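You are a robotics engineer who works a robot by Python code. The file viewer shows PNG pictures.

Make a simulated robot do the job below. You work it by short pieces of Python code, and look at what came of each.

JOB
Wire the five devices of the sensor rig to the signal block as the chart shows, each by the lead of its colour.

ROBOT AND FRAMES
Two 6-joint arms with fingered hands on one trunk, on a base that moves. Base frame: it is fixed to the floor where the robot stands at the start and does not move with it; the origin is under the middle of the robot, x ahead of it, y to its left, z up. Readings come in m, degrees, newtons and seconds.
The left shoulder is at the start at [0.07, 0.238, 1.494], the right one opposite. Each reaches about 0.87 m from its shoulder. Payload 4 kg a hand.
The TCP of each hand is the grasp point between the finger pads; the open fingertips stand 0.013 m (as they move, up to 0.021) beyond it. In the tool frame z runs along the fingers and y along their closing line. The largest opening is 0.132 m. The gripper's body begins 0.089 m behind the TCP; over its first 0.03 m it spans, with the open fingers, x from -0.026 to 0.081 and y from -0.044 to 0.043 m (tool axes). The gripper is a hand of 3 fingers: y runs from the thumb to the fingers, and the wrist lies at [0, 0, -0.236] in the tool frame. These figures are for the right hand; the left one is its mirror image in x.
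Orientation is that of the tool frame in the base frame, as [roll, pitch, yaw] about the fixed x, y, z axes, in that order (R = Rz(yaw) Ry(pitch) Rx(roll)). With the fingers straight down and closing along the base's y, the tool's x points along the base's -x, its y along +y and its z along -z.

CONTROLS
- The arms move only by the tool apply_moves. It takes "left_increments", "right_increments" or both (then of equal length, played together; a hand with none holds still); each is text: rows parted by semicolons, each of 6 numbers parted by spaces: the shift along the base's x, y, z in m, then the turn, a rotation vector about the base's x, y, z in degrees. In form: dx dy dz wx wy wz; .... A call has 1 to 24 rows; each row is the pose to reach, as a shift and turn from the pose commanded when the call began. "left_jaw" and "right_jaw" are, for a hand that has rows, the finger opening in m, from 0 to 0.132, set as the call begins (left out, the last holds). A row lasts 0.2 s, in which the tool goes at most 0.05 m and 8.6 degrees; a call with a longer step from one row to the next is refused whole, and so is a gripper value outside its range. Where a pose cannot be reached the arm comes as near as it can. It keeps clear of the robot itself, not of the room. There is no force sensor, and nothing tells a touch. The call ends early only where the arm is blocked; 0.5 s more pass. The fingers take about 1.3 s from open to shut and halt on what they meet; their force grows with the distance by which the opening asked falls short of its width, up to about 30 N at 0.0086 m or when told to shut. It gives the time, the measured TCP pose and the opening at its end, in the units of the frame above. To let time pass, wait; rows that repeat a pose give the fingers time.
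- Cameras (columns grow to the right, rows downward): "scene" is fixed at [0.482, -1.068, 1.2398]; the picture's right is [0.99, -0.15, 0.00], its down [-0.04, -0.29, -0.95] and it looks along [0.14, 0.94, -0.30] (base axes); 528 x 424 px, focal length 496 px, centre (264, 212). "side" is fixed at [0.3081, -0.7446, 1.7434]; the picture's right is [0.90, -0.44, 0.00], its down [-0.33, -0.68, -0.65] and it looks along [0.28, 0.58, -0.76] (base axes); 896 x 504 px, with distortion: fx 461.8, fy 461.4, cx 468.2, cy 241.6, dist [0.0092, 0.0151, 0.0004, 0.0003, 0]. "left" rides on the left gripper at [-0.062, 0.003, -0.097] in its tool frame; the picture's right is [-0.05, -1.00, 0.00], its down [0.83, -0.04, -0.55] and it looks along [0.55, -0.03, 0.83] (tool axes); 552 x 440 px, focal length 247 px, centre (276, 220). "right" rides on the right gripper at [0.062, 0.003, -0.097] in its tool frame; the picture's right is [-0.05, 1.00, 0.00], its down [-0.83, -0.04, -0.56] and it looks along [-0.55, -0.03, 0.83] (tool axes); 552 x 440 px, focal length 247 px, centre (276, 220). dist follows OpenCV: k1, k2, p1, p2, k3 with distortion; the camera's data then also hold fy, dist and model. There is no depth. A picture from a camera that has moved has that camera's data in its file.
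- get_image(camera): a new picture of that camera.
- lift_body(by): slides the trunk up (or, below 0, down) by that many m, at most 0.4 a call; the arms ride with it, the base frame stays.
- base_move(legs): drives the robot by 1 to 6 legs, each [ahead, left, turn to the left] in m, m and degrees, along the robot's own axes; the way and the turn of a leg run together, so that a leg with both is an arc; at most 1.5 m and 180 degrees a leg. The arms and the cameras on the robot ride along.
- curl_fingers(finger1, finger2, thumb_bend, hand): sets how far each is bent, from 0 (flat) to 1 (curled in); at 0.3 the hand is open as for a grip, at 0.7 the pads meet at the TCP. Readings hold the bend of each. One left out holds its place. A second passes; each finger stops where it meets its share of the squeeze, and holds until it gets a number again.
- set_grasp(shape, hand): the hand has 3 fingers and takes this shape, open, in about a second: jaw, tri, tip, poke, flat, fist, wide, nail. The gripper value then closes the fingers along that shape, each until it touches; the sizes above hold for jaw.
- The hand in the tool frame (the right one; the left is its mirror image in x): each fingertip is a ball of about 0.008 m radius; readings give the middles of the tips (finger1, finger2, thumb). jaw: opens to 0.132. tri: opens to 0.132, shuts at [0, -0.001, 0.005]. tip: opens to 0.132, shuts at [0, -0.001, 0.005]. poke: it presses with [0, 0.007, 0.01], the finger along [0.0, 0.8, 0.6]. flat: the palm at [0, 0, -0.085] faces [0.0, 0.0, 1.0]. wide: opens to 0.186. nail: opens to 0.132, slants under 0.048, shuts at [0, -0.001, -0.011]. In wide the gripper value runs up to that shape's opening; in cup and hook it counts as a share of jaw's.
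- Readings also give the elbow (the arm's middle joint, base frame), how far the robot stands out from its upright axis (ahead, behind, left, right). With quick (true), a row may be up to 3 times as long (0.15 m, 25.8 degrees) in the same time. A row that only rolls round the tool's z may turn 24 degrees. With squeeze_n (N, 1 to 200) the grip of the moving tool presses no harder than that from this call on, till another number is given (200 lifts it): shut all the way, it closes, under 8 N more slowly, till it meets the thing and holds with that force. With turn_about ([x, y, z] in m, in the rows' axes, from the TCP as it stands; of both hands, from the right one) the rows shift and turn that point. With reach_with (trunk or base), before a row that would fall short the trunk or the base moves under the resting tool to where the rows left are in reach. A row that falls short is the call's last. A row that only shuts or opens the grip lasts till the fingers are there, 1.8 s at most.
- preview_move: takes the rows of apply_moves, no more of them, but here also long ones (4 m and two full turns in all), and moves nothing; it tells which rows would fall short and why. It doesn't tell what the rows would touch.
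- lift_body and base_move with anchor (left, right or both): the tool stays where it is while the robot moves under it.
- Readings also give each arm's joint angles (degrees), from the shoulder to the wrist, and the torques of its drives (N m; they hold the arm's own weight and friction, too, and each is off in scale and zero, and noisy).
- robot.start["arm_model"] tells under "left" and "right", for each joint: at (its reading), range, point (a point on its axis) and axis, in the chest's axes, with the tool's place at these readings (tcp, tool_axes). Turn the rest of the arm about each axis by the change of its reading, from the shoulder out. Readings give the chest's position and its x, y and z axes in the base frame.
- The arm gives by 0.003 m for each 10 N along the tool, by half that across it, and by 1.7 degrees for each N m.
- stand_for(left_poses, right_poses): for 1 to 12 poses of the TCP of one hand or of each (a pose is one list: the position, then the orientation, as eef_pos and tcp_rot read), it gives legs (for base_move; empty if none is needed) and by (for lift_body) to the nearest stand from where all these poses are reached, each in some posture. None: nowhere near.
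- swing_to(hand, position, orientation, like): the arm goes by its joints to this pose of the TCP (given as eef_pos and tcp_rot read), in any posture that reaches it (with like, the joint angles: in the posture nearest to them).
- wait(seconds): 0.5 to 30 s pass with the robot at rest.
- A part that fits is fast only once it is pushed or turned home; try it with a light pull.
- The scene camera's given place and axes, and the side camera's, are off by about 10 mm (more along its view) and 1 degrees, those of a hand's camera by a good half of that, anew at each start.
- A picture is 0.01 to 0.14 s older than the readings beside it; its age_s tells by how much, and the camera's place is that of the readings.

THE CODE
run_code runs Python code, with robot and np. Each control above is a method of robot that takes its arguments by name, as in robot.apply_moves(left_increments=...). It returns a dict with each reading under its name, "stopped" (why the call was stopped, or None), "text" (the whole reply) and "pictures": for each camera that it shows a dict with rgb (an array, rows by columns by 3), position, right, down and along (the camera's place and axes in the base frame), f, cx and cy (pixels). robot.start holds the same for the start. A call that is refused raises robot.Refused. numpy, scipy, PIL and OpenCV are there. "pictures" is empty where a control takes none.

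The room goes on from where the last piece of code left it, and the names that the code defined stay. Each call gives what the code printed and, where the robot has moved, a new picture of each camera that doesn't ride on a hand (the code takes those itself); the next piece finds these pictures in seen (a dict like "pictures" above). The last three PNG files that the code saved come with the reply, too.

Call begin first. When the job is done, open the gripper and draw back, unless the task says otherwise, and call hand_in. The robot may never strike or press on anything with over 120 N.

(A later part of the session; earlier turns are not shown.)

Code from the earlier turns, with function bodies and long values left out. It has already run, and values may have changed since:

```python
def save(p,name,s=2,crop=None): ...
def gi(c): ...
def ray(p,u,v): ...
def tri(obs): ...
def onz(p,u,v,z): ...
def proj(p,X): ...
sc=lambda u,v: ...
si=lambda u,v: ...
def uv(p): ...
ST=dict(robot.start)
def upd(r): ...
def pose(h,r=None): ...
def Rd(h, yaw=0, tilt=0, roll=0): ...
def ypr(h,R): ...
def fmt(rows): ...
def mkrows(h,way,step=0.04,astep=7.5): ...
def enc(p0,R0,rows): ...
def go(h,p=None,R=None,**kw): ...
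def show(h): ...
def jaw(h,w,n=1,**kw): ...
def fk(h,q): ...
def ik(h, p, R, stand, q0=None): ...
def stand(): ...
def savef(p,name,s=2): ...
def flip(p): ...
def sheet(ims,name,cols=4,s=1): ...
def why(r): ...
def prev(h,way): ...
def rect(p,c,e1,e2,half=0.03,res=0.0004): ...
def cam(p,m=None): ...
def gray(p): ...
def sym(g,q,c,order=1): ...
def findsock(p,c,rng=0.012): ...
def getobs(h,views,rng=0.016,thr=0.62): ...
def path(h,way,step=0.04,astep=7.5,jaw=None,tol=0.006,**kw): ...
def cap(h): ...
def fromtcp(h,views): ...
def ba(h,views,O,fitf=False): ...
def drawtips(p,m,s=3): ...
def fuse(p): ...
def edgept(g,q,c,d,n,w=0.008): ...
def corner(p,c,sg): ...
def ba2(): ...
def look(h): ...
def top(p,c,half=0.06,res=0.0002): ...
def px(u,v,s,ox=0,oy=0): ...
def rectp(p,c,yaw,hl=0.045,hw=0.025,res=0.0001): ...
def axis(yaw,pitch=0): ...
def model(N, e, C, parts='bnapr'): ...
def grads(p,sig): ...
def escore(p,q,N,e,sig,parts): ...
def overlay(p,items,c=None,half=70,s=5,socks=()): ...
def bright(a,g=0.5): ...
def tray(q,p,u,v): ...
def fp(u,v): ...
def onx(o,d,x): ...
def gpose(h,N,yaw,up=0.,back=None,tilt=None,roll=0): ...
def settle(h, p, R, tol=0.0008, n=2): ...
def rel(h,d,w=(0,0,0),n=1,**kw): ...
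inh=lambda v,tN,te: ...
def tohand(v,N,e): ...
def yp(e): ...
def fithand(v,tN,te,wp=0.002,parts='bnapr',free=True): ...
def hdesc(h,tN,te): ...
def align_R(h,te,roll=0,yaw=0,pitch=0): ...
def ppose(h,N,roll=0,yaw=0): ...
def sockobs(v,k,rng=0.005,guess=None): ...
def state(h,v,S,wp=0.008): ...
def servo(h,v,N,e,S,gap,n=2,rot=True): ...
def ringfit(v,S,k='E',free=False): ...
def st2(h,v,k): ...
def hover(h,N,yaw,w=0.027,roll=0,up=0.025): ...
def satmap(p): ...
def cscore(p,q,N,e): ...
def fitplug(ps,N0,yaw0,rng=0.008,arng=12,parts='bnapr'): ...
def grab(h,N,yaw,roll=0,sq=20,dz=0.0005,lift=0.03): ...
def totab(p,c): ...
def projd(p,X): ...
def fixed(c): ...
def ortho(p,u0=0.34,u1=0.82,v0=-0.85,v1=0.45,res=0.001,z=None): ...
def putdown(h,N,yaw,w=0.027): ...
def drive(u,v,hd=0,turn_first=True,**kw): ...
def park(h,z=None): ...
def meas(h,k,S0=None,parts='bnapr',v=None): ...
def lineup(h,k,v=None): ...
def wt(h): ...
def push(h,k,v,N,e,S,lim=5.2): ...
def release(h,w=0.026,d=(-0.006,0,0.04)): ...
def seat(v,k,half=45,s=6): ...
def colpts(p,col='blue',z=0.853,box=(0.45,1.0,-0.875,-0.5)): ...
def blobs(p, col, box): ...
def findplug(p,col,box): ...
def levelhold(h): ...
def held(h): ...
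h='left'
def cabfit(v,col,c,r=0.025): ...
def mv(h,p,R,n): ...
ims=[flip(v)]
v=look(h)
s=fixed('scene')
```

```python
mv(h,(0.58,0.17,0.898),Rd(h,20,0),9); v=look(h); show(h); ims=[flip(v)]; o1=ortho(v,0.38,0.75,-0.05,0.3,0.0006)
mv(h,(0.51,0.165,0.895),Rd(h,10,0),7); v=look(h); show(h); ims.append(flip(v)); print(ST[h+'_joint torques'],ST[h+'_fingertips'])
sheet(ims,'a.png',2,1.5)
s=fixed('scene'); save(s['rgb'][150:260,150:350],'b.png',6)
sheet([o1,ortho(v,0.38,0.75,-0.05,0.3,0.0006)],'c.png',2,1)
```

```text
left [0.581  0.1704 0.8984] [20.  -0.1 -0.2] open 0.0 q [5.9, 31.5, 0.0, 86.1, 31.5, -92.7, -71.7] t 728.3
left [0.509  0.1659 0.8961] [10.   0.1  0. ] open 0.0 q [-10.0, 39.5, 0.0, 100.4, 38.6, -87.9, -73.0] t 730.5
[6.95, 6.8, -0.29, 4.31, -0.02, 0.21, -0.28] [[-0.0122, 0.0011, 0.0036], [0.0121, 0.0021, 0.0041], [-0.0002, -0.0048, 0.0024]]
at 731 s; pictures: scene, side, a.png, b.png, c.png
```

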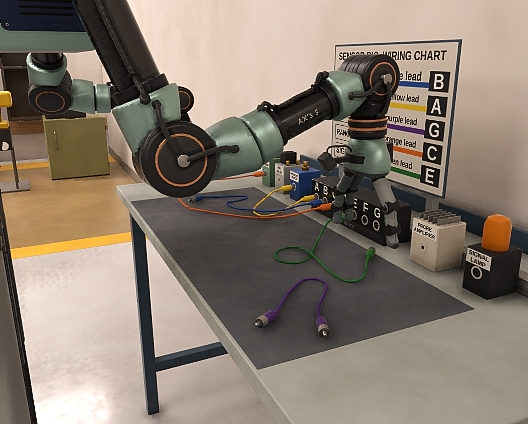

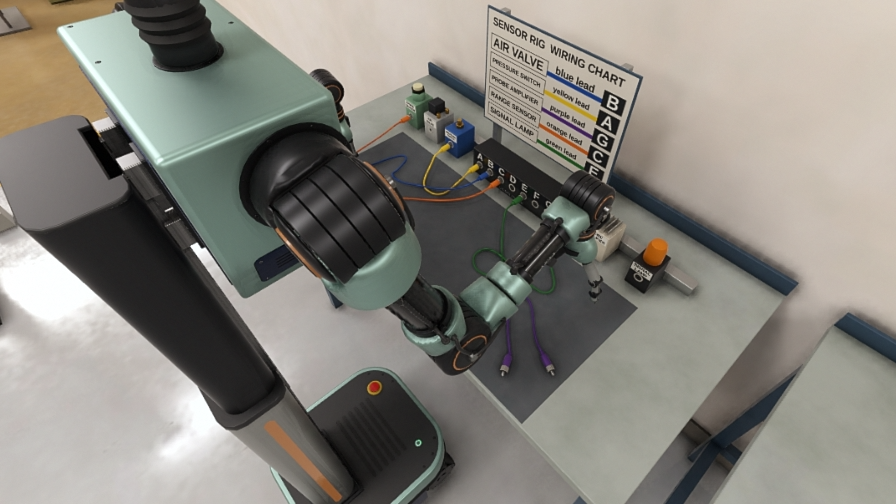

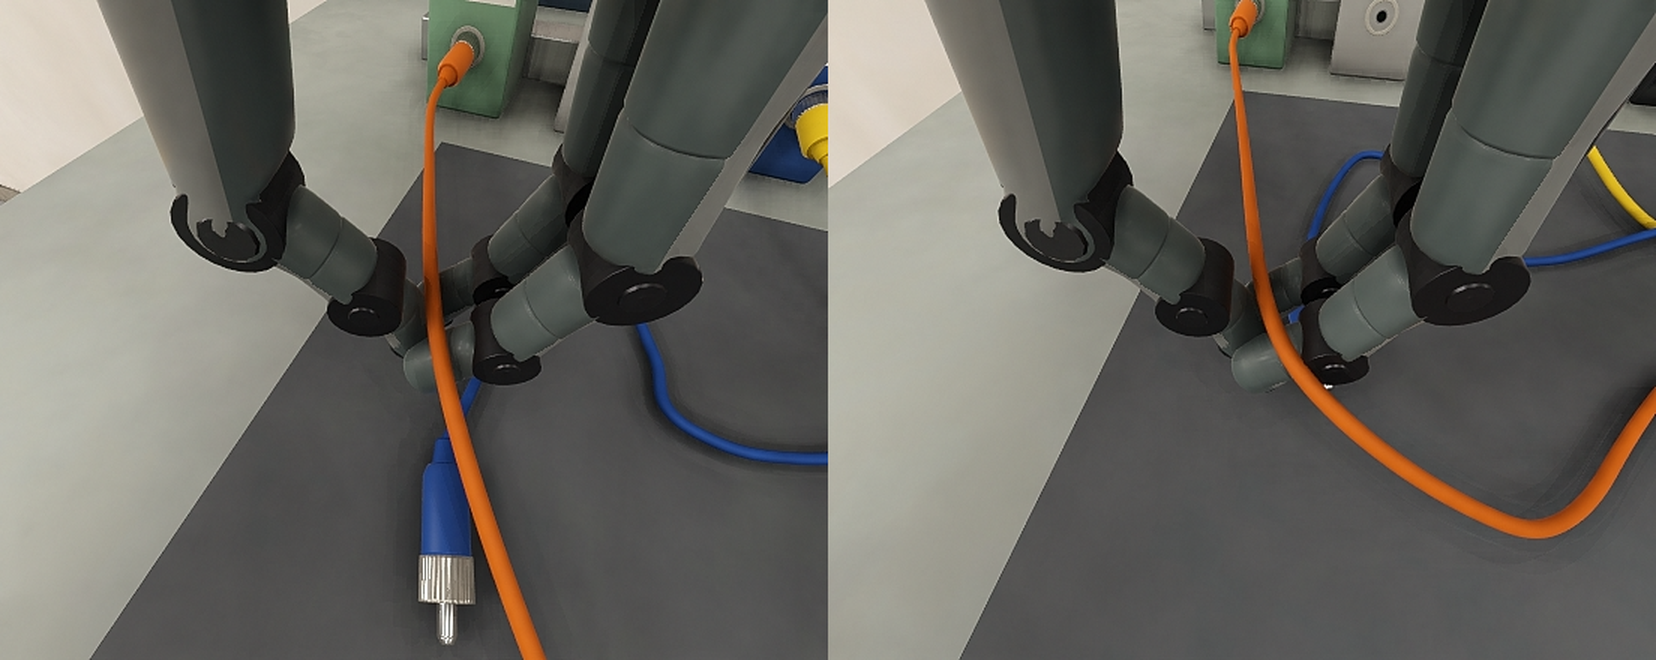

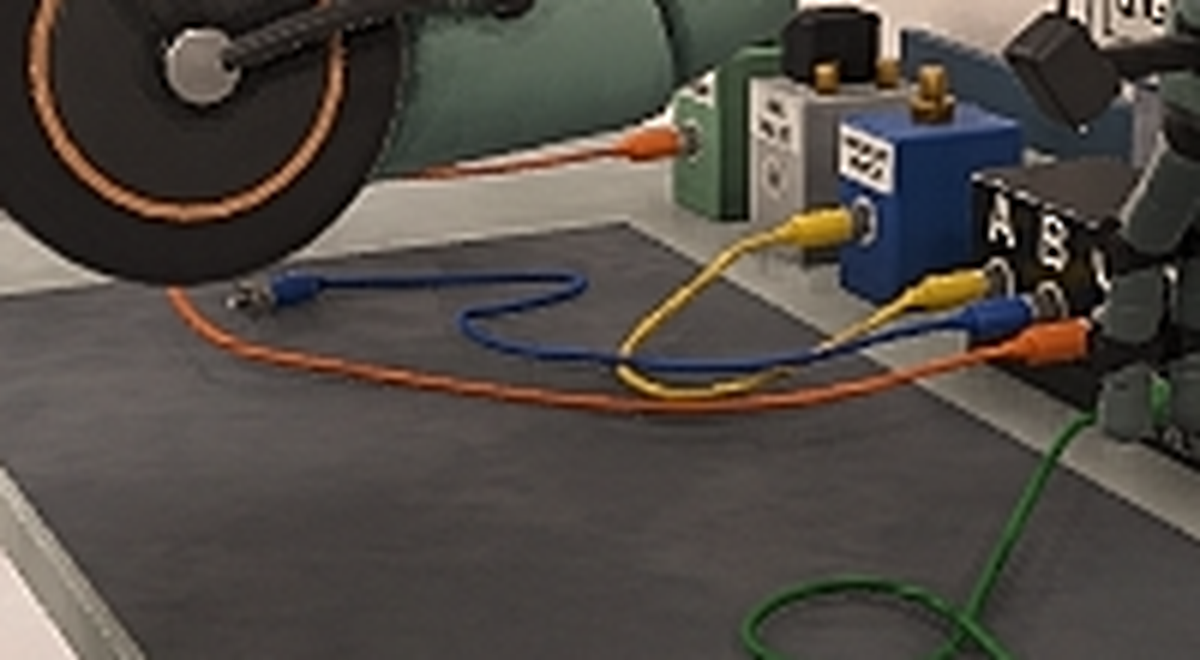

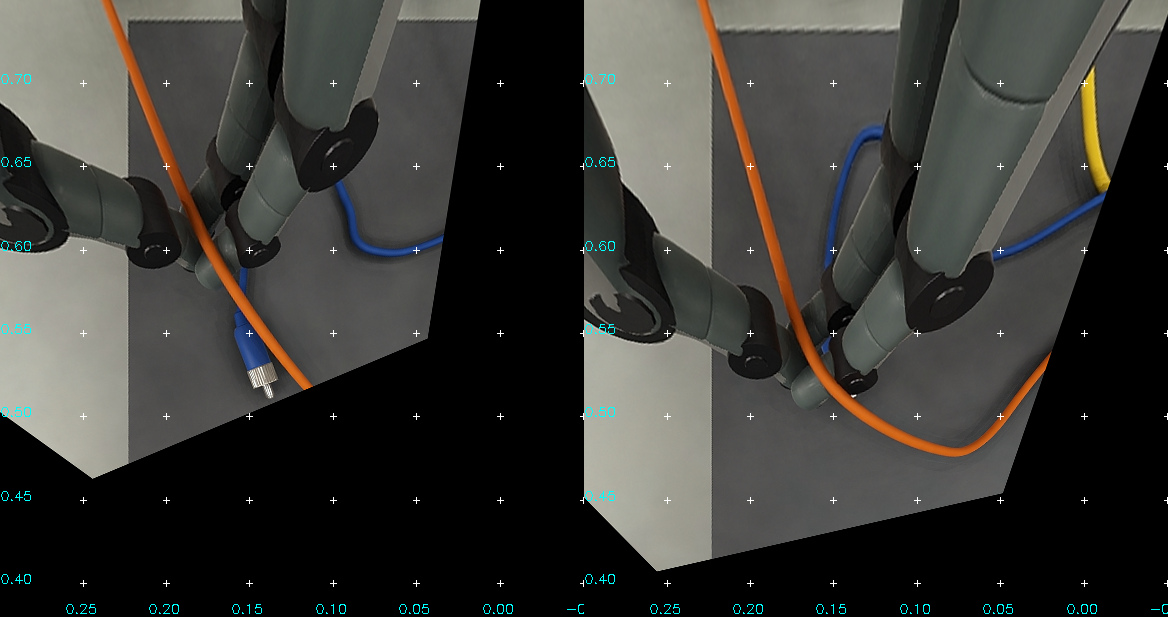

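```python
mv(h,(0.50,0.178,0.885),Rd(h,25,0),3)
mv(h,(0.505,0.195,0.868),Rd(h,35,0),5); v=look(h); show(h); ims=[flip(v)]; o1=ortho(v,0.38,0.75,-0.05,0.3,0.0006)
s=fixed('scene'); save(s['rgb'][150:260,150:350],'b.png',6)
sheet(ims,'a.png',1,1.5); save(o1,'c.png',1)
```

```text
left [0.5047 0.1951 0.8701] [34.6 -0.3 -0.1] open 0.0 q [-9.9, 40.5, 0.0, 92.8, 40.5, -82.3, -53.1] t 733.4
at 733 s; pictures: scene, side, b.png, a.png, c.png
```

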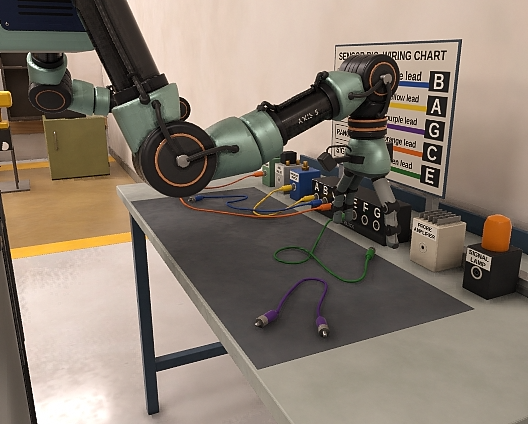

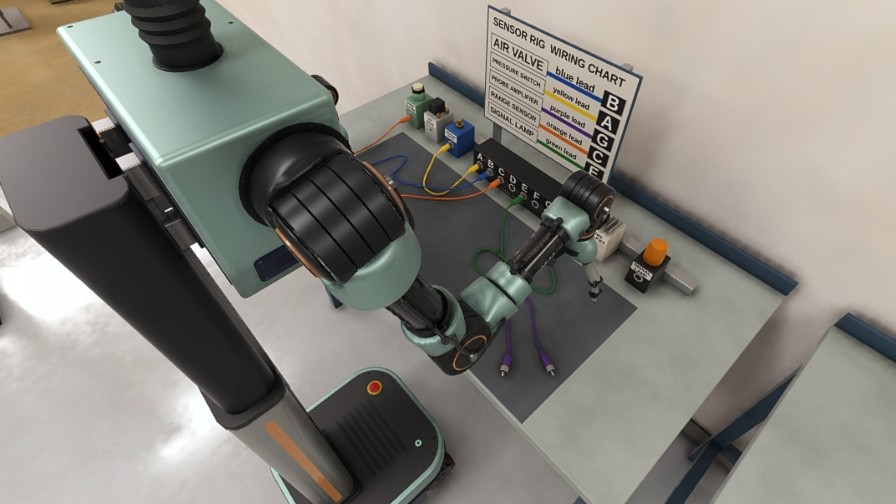

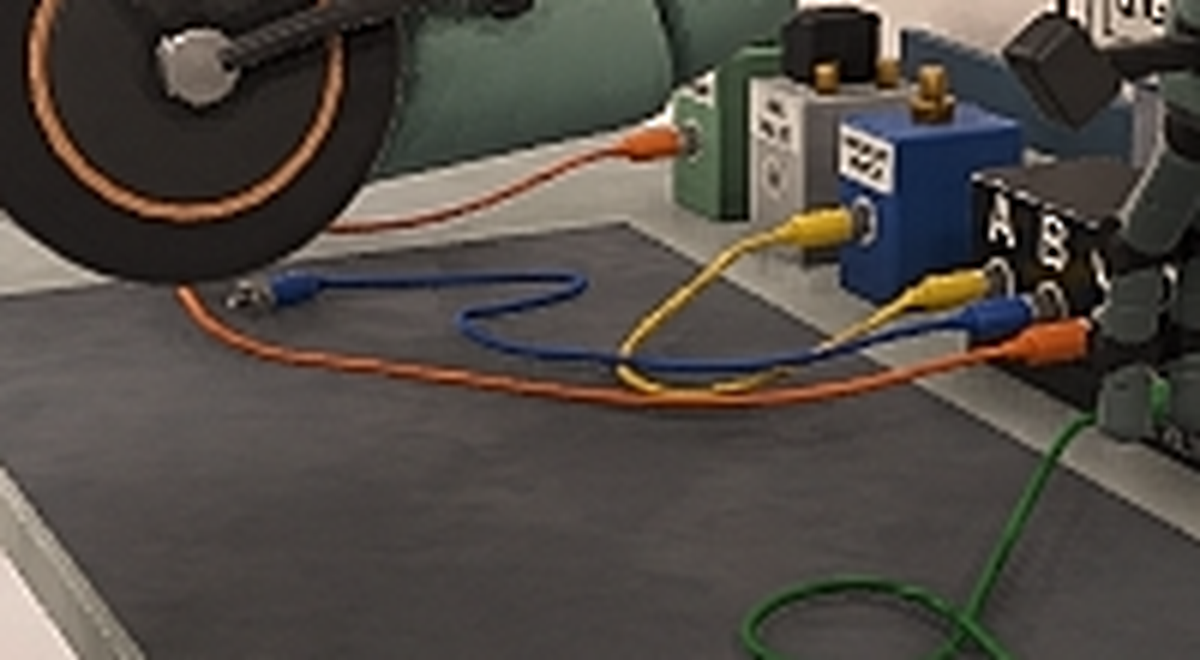

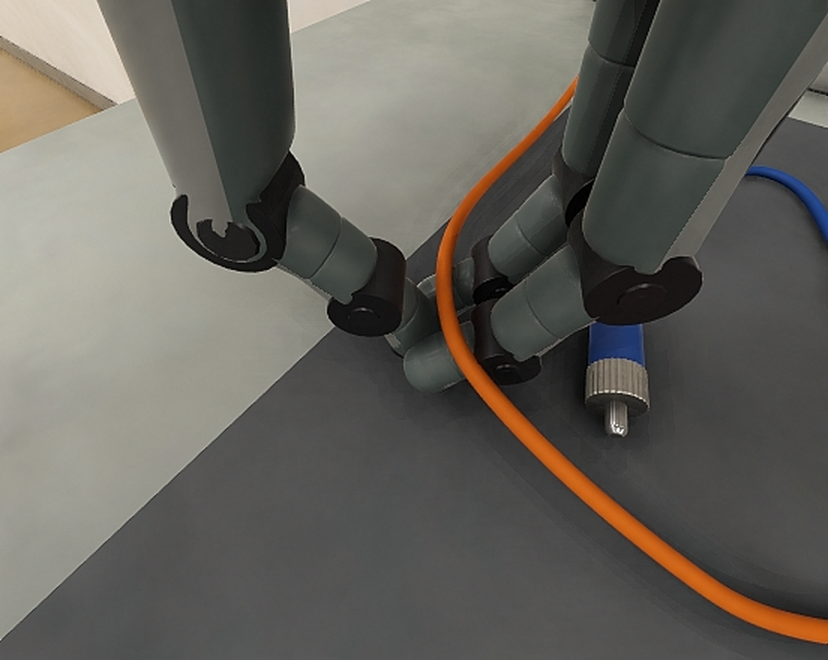

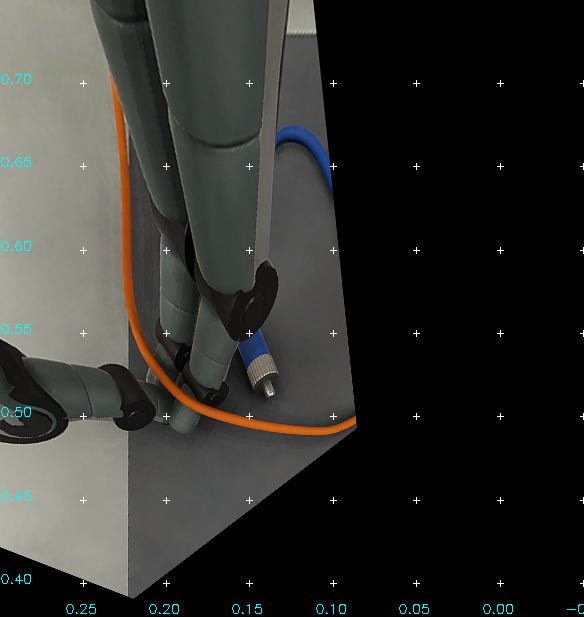

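```python
rel(h,(-0.006,0.009,0.0),n=4,left_jaw=0.04,squeeze_n=20); v=look(h); ims=[flip(v)]
rel(h,(0.0,0.0,0.02),n=4); v=look(h); ims.append(flip(v))
rel(h,(0.0,0.0,0.03),n=2); v=look(h); ims.append(flip(v)); show(h)
sheet(ims,'a.png',3,1.15)
s=fixed('scene'); save(s['rgb'][150:260,150:350],'b.png',6)
```

```text
left [0.5001 0.2037 0.919 ] [34.6 -0.3 -0.1] open 0.0402 q [-13.8, 51.0, 0.0, 100.8, 49.8, -83.2, -46.5] t 737.9
at 738 s; pictures: scene, side, a.png, b.png
```

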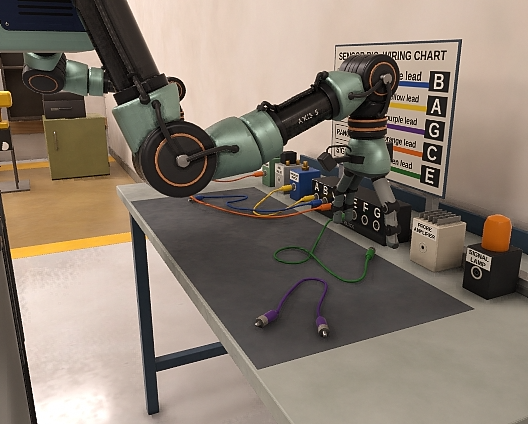

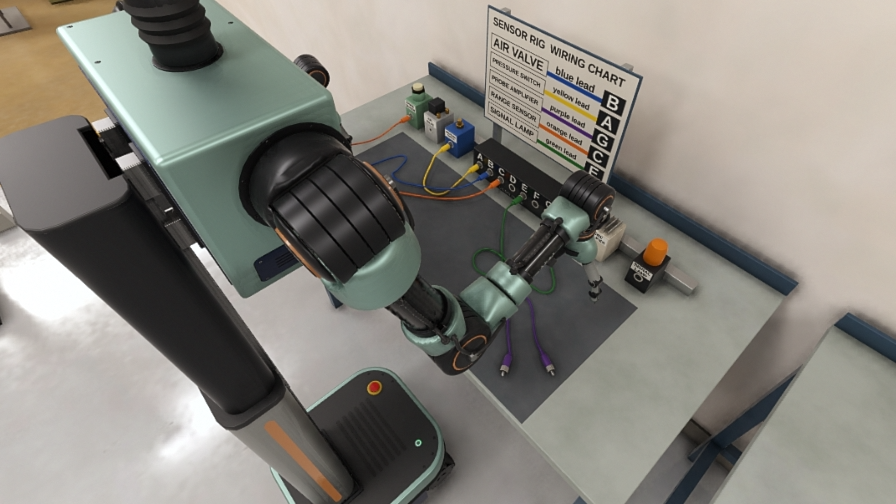

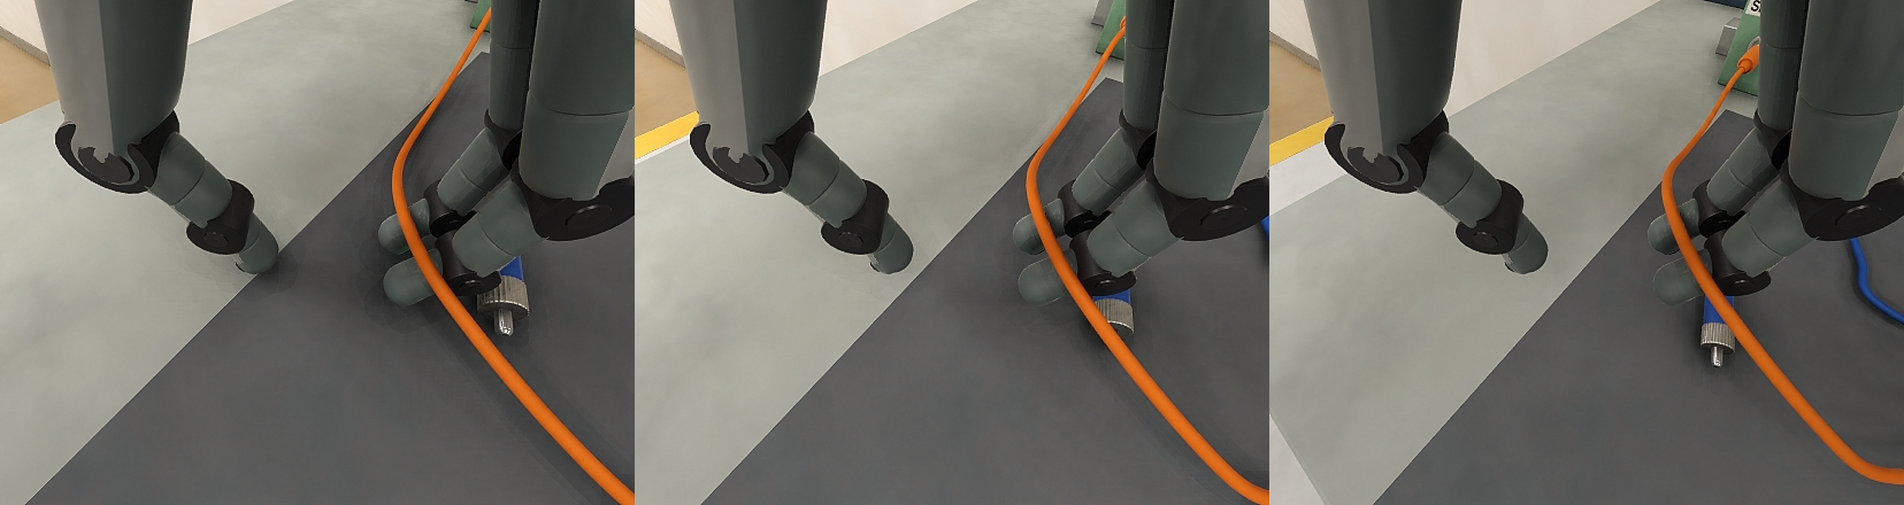

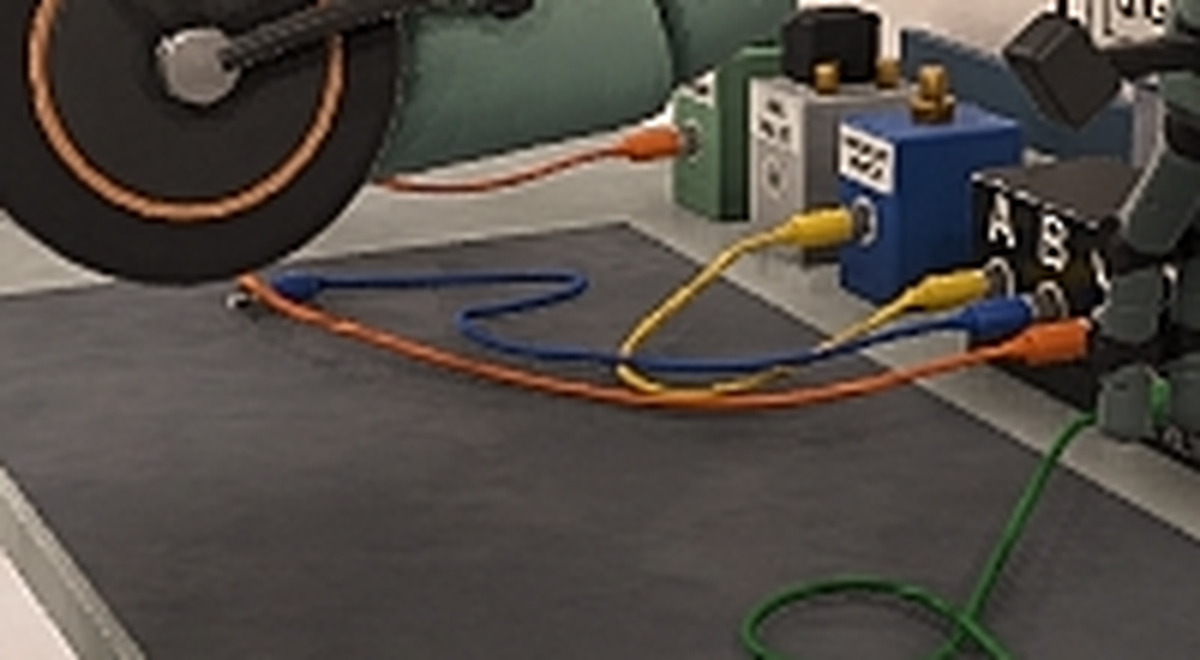

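```python
mv(h,(0.490,0.208,0.882),Rd(h,42,0),5); v=look(h); ims=[flip(v)]
upd(robot.set_grasp(shape='flat',hand='left')); v=look(h); ims.append(flip(v)); show(h); print(ST[h+'_fingertips'])
sheet(ims,'a.png',2,1.5)
s=fixed('scene'); save(s['rgb'][150:260,150:350],'b.png',6)
```

```text
left [0.4902 0.2078 0.8826] [42.3  0.4 -0.2] open 0.0 q [-14.8, 46.7, 0.0, 96.5, 45.5, -79.3, -42.5] t 741.2
[[-0.0123, 0.0246, 0.0161], [0.0114, 0.0243, 0.0161], [0.0, 0.0208, 0.0025]]
at 742 s; pictures: scene, side, a.png, b.png
```

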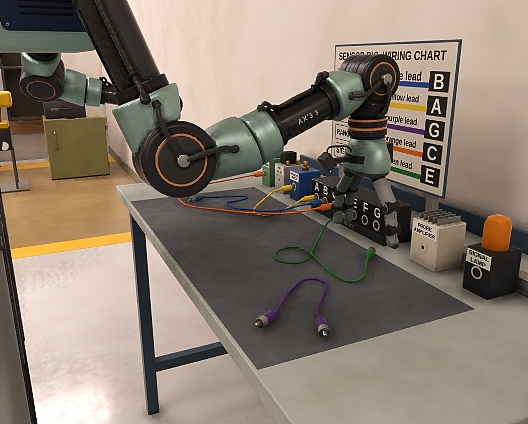

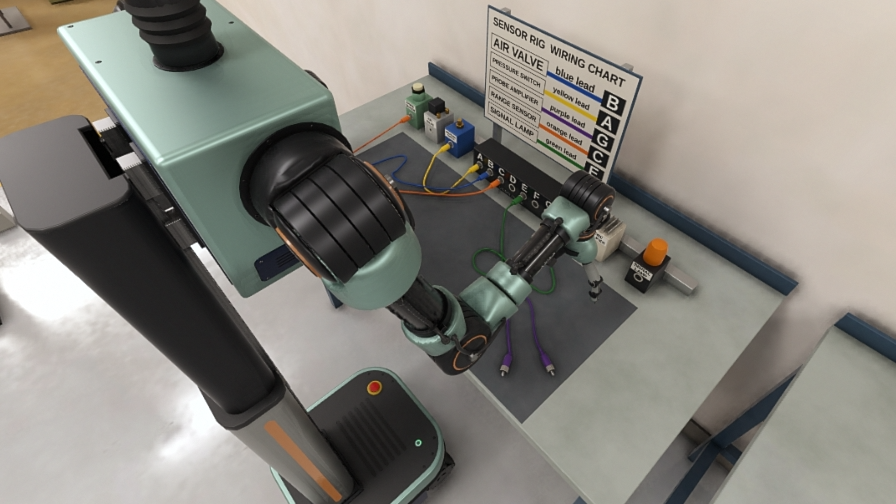

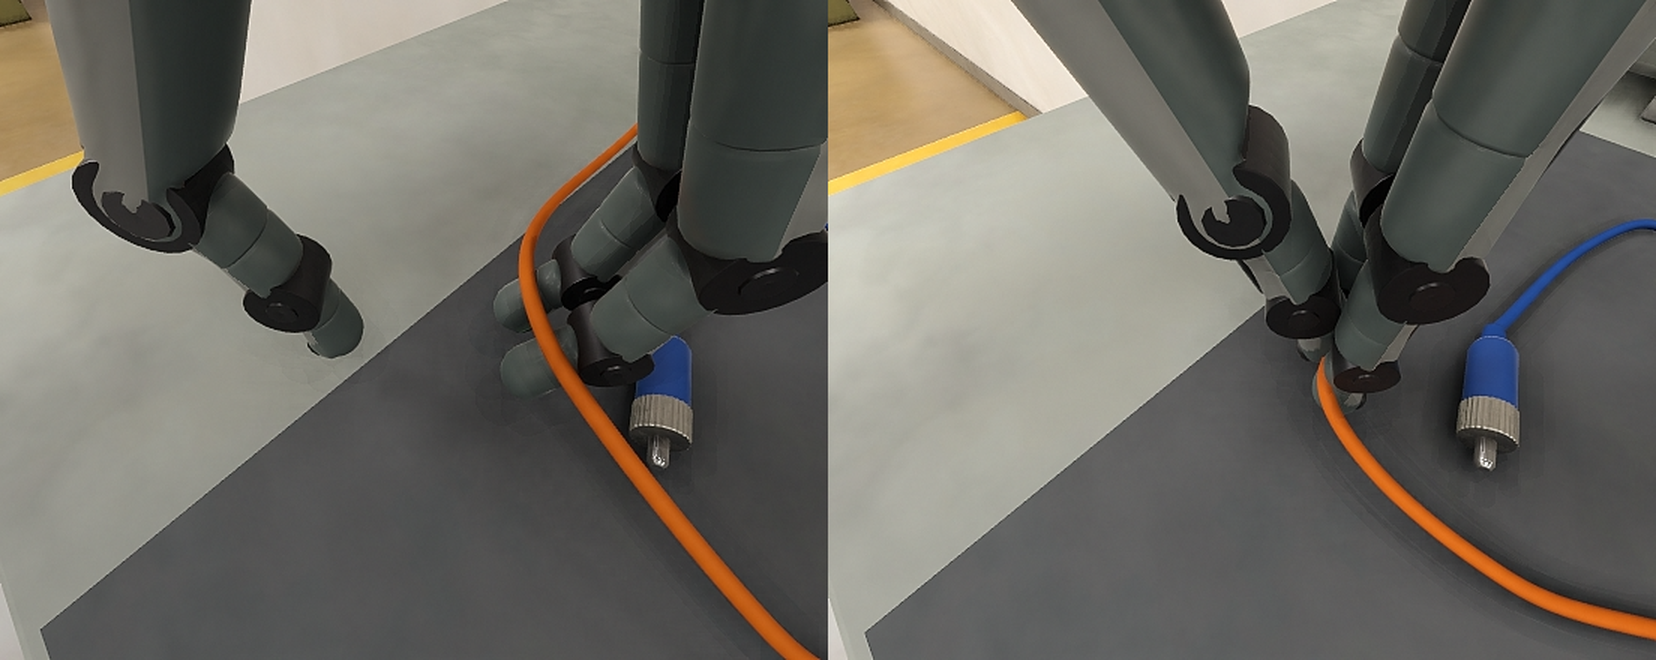

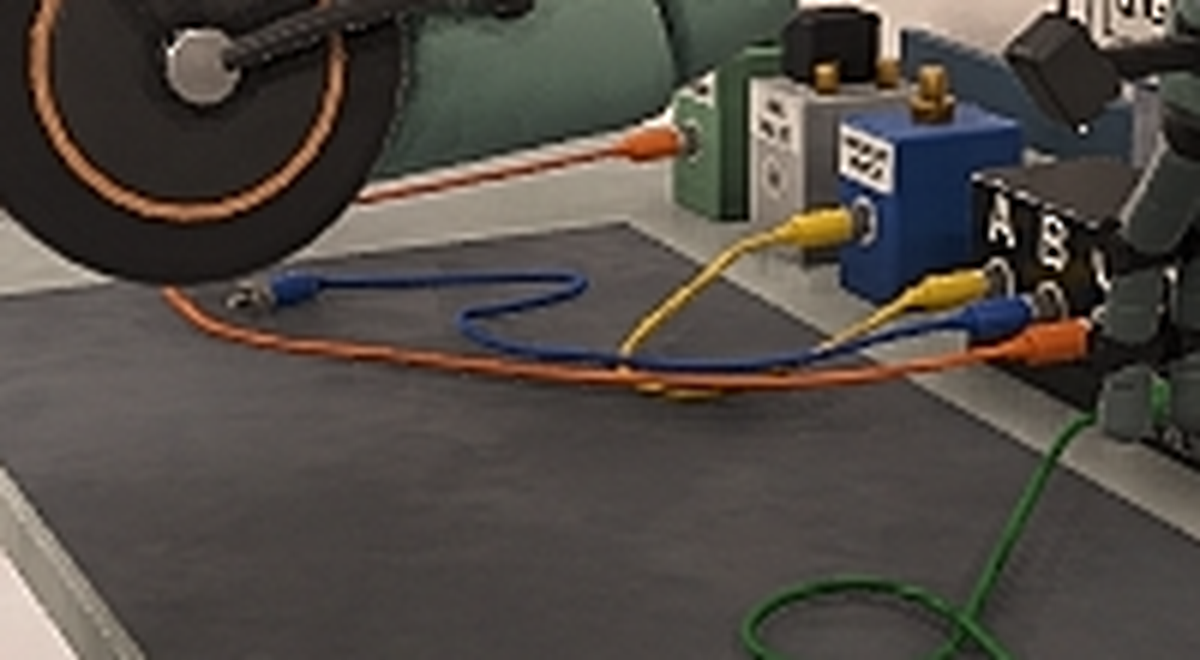

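```python
print(ST['left_bend'])
upd(robot.curl_fingers(thumb_bend=0.45,hand='left')); v=look(h); ims=[flip(v)]; print(ST[h+'_fingertips'],ST['left_bend'])
rel(h,(0.004,-0.004,0.0),n=2); v=look(h); ims.append(flip(v)); show(h)
sheet(ims,'a.png',2,1.5)
s=fixed('scene'); save(s['rgb'][150:260,150:350],'b.png',6)
```

```text
[0.55, 0.55, 0.16]
[[-0.0117, -0.0031, 0.0114], [0.0112, -0.0022, 0.0112], [0.0001, 0.002, 0.0038]] [0.71, 0.71, 0.93]
left [0.4931 0.2035 0.8824] [42.4  0.3 -0. ] open 0.0 q [-13.8, 45.7, 0.0, 96.5, 44.5, -80.4, -42.5] t 745.0
at 746 s; pictures: scene, side, a.png, b.png
```

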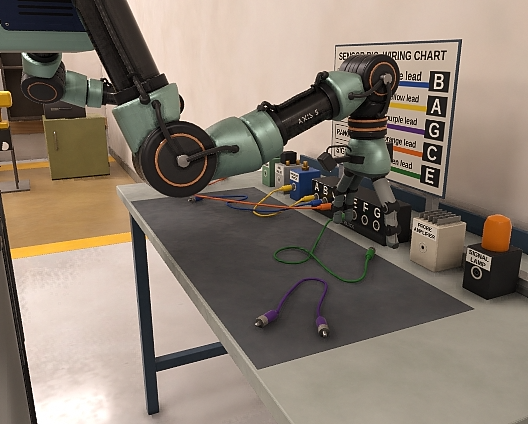

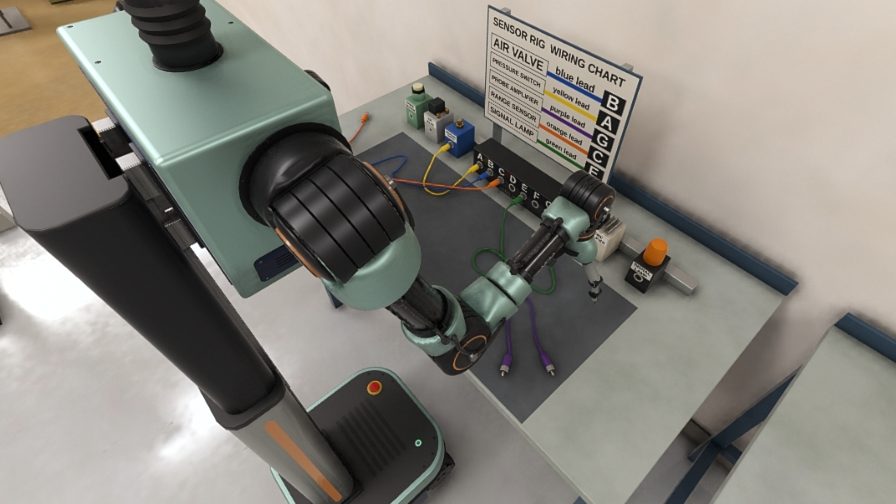

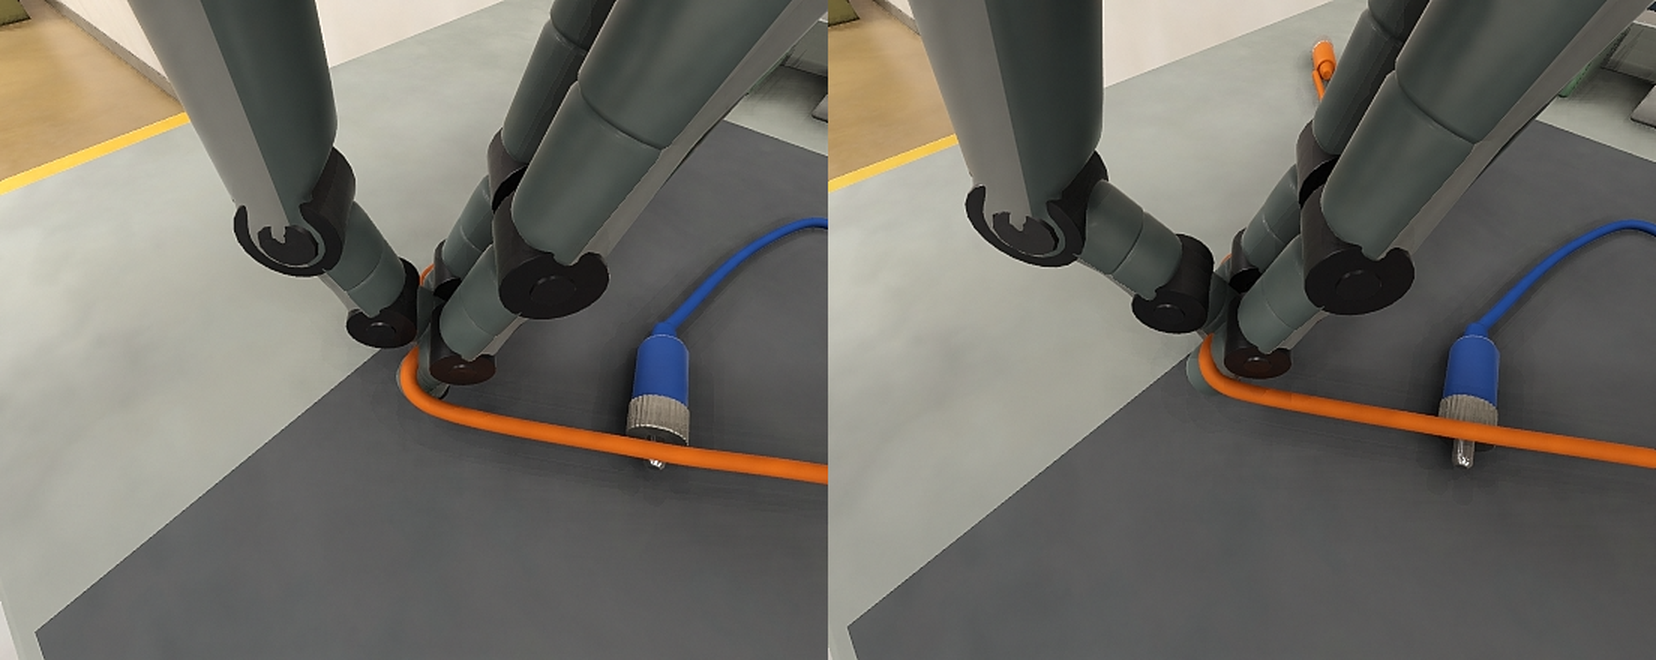

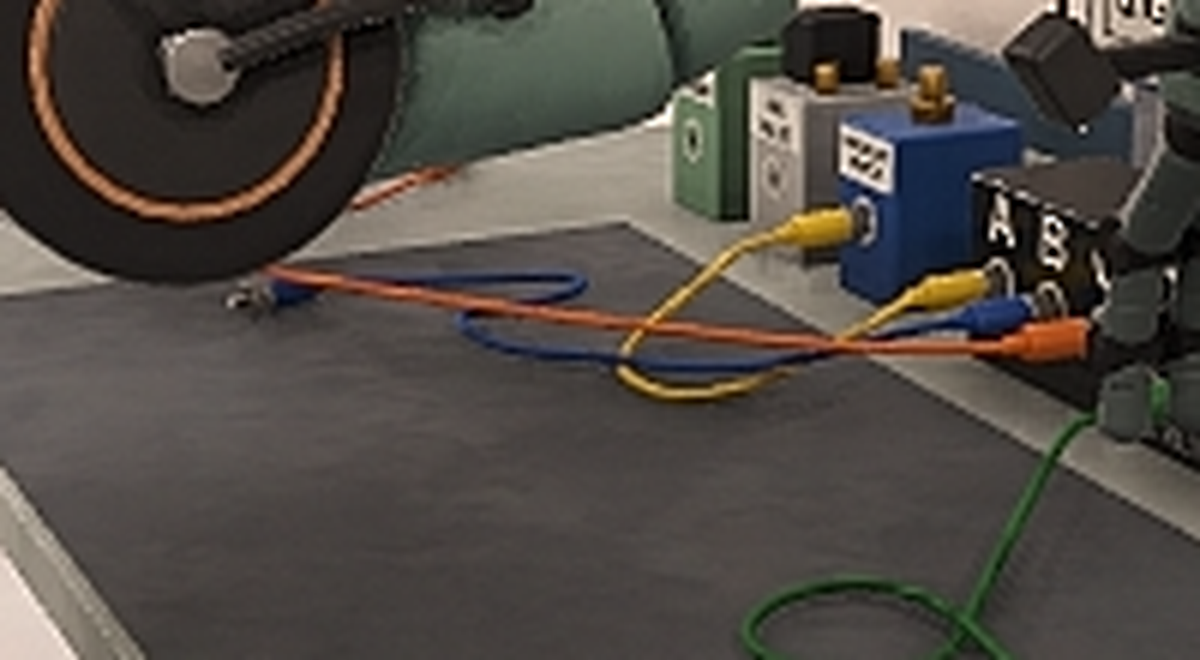

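```python
print(ST[h+'_fingertips'],ST['left_bend'])
mv(h,(0.47,0.16,0.884),Rd(h,40,0),4); v=look(h); show(h); print(ST[h+'_fingertips'],ST['left_bend'])
save(flip(v),'a.png',1.5)
s=fixed('side'); save(s['rgb'][80:230,320:540],'b.png',6)
print(findplug(v,'orange',(0.5,0.85,0.2,0.46)))
save(ortho(v,0.38,0.85,0.0,0.5,0.0007),'c.png',1)
```

```text
[[-0.0119, -0.0124, 0.0068], [0.0113, -0.0145, 0.0054], [0.0004, -0.0092, 0.0009]] [0.75, 0.76, 0.67]
left [0.4699 0.1599 0.8847] [40.1 -0.1  0. ] open 0.0276 q [-18.5, 43.0, 0.0, 105.0, 40.7, -82.5, -39.2] t 751.6
[[-0.0121, -0.0093, 0.0085], [0.0116, -0.0156, 0.0061], [0.0004, -0.05, 0.0041]] [0.74, 0.76, 0.46]
[]
at 752 s; pictures: scene, side, a.png, b.png, c.png
```

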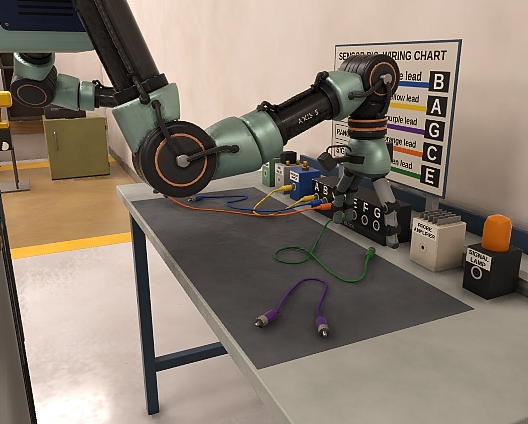

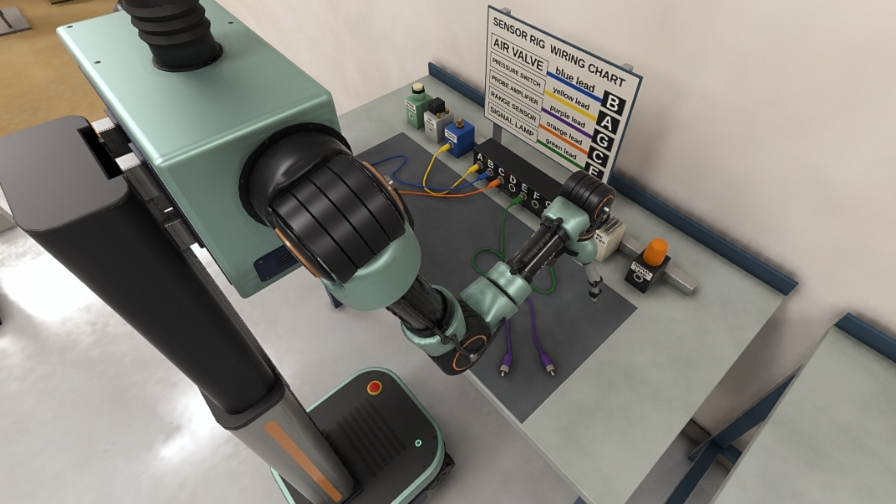

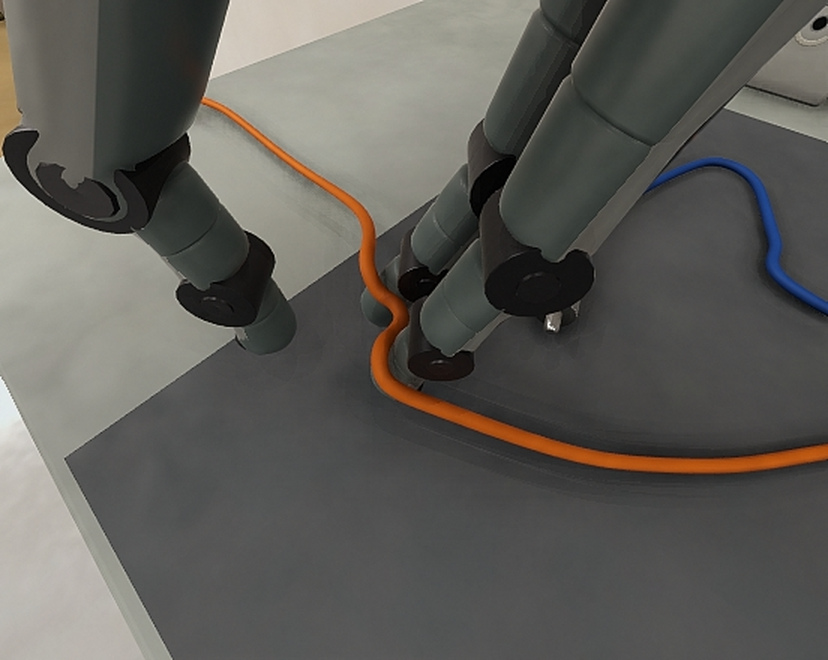

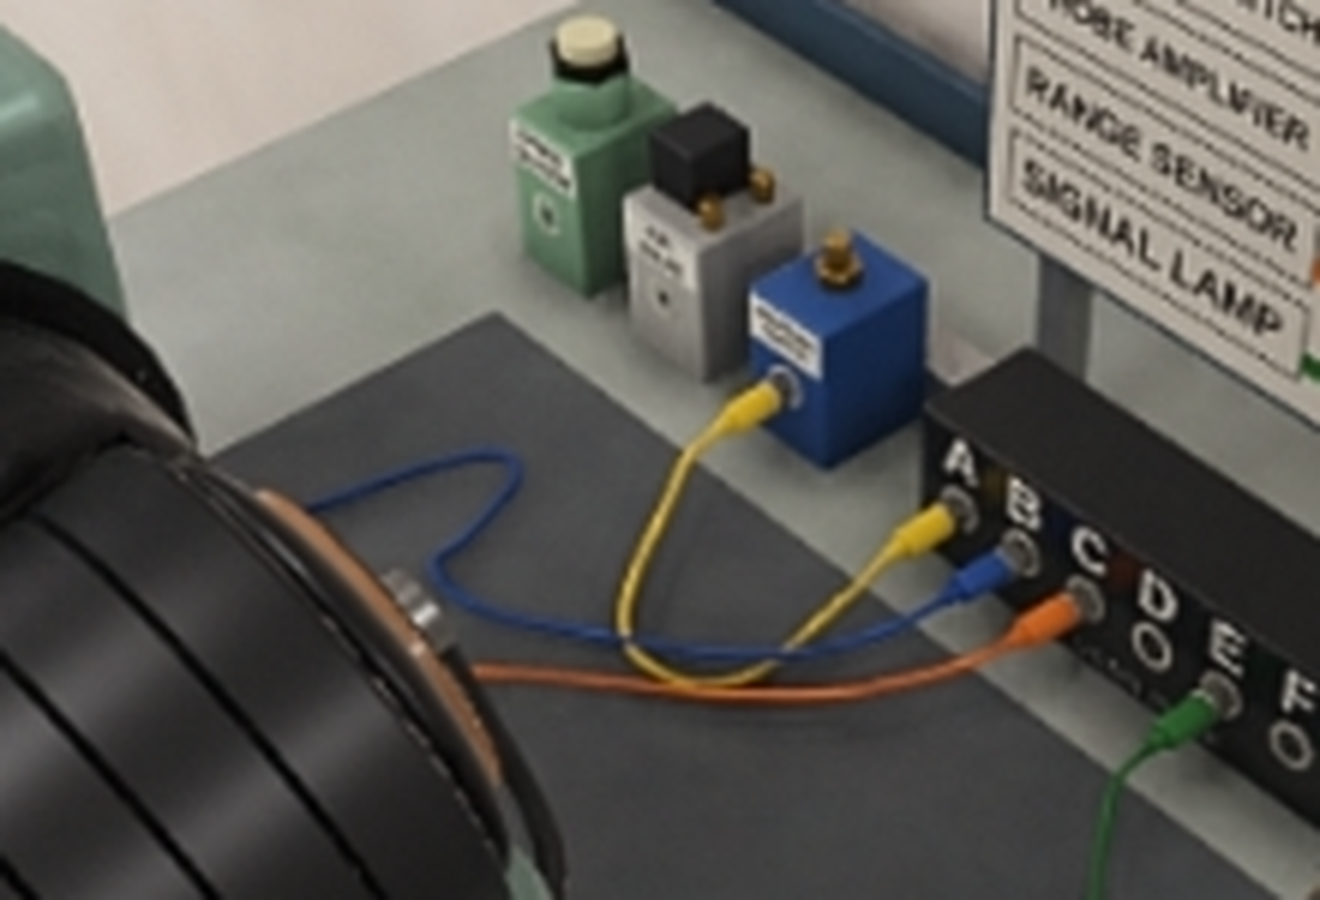

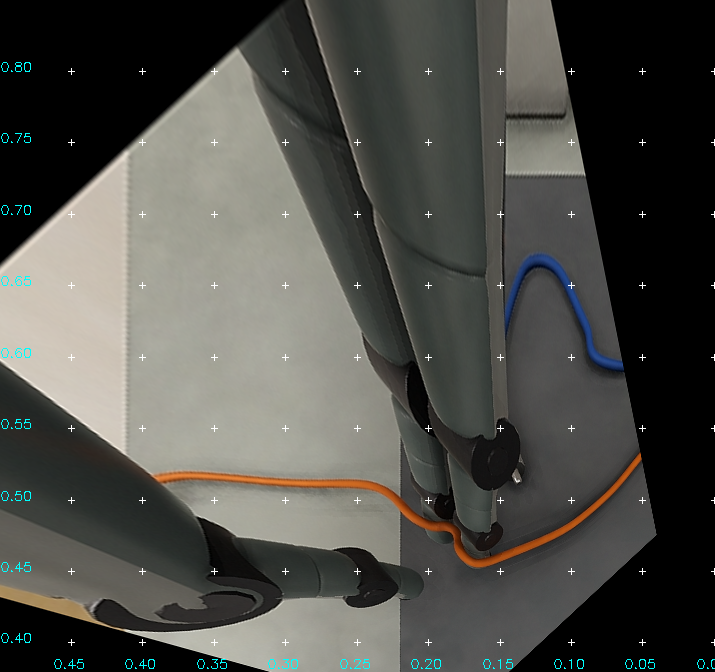

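```python
upd(robot.curl_fingers(finger1=0.72,finger2=0.72,thumb_bend=0.72,hand='left')); print(ST[h+'_fingertips'],ST['left_bend'])
mv(h,(0.47,0.15,0.890),Rd(h,78,0),6); v=look(h); show(h); print(ST[h+'_fingertips'],ST['left_bend'])
save(flip(v),'a.png',1.5)
print(findplug(v,'orange',(0.36,0.85,0.2,0.5)))
save(ortho(v,0.33,0.8,0.0,0.5,0.0007),'c.png',1)
```

```text
[[-0.0122, 0.0124, 0.0113], [0.0113, 0.0054, 0.0089], [0.0001, -0.0067, 0.0025]] [0.65, 0.69, 0.71]
left [0.4692 0.1502 0.889 ] [77.8 -0.3  0.2] open 0.0021 q [-18.3, 41.8, 0.0, 106.6, 39.8, -84.3, -0.7] t 759.4
[[-0.0122, 0.0065, 0.0045], [0.0121, 0.0055, 0.0031], [0.0001, -0.006, 0.0036]] [0.71, 0.72, 0.71]
[]
at 759 s; pictures: scene, side, a.png, c.png
```

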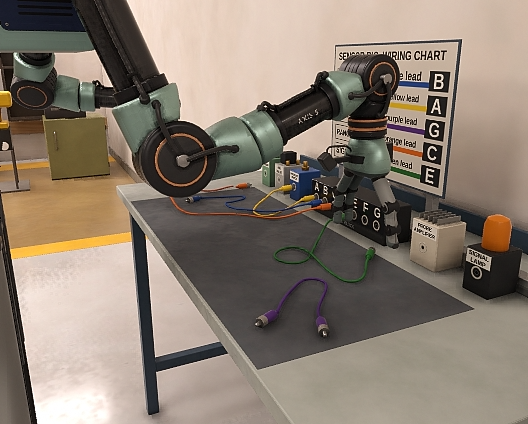

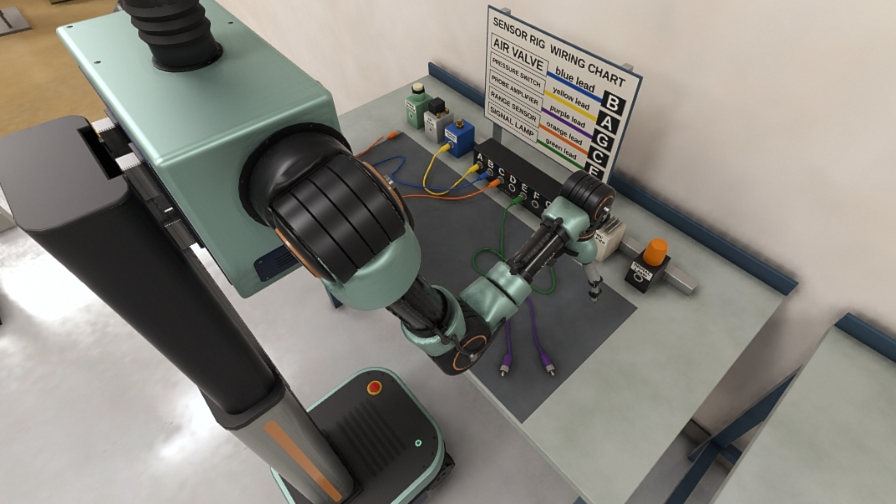

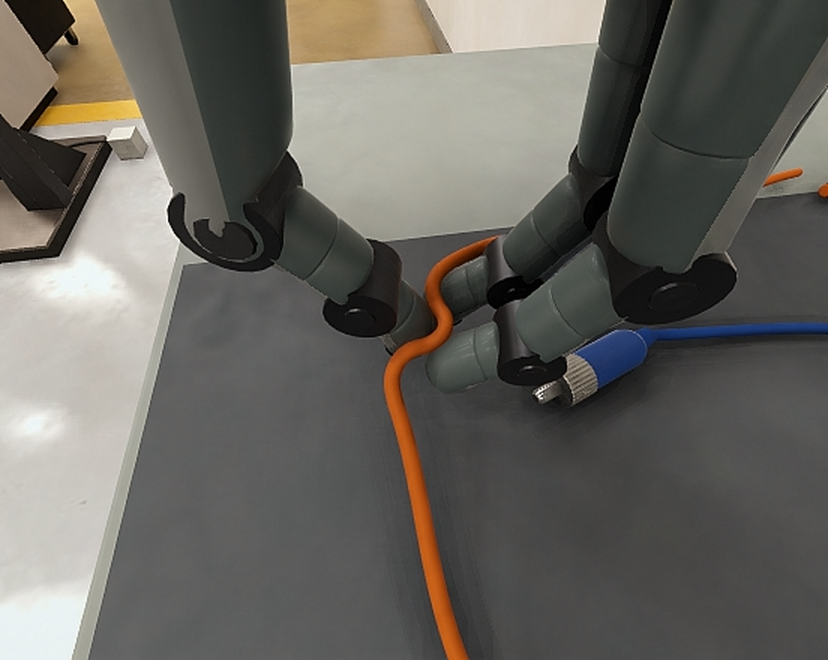

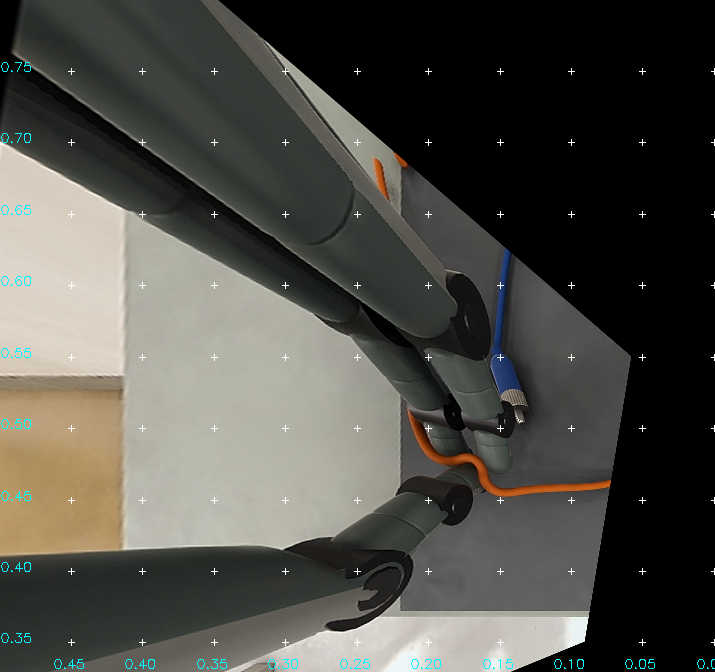

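```python
mv(h,(0.465,0.17,0.895),Rd(h,30,0),7); v=look(h); show(h); print(ST[h+'_fingertips'],ST['left_bend'])
save(flip(v),'a.png',1.5)
print(findplug(v,'orange',(0.55,0.85,0.0,0.5)))
s=fixed('side'); save(s['rgb'][80:230,320:540],'b.png',5)
save(ortho(v,0.4,0.85,0.0,0.5,0.0007),'c.png',1)
```

```text
left [0.4643 0.1693 0.8971] [30.2  0.3 -0.4] open 0.0022 q [-21.2, 48.2, 0.0, 106.7, 45.0, -79.7, -46.8] t 765.5
[[-0.012, 0.0059, 0.0046], [0.0121, 0.0055, 0.0031], [0.0001, -0.006, 0.0036]] [0.71, 0.72, 0.71]
[]
at 766 s; pictures: scene, side, a.png, b.png, c.png
```

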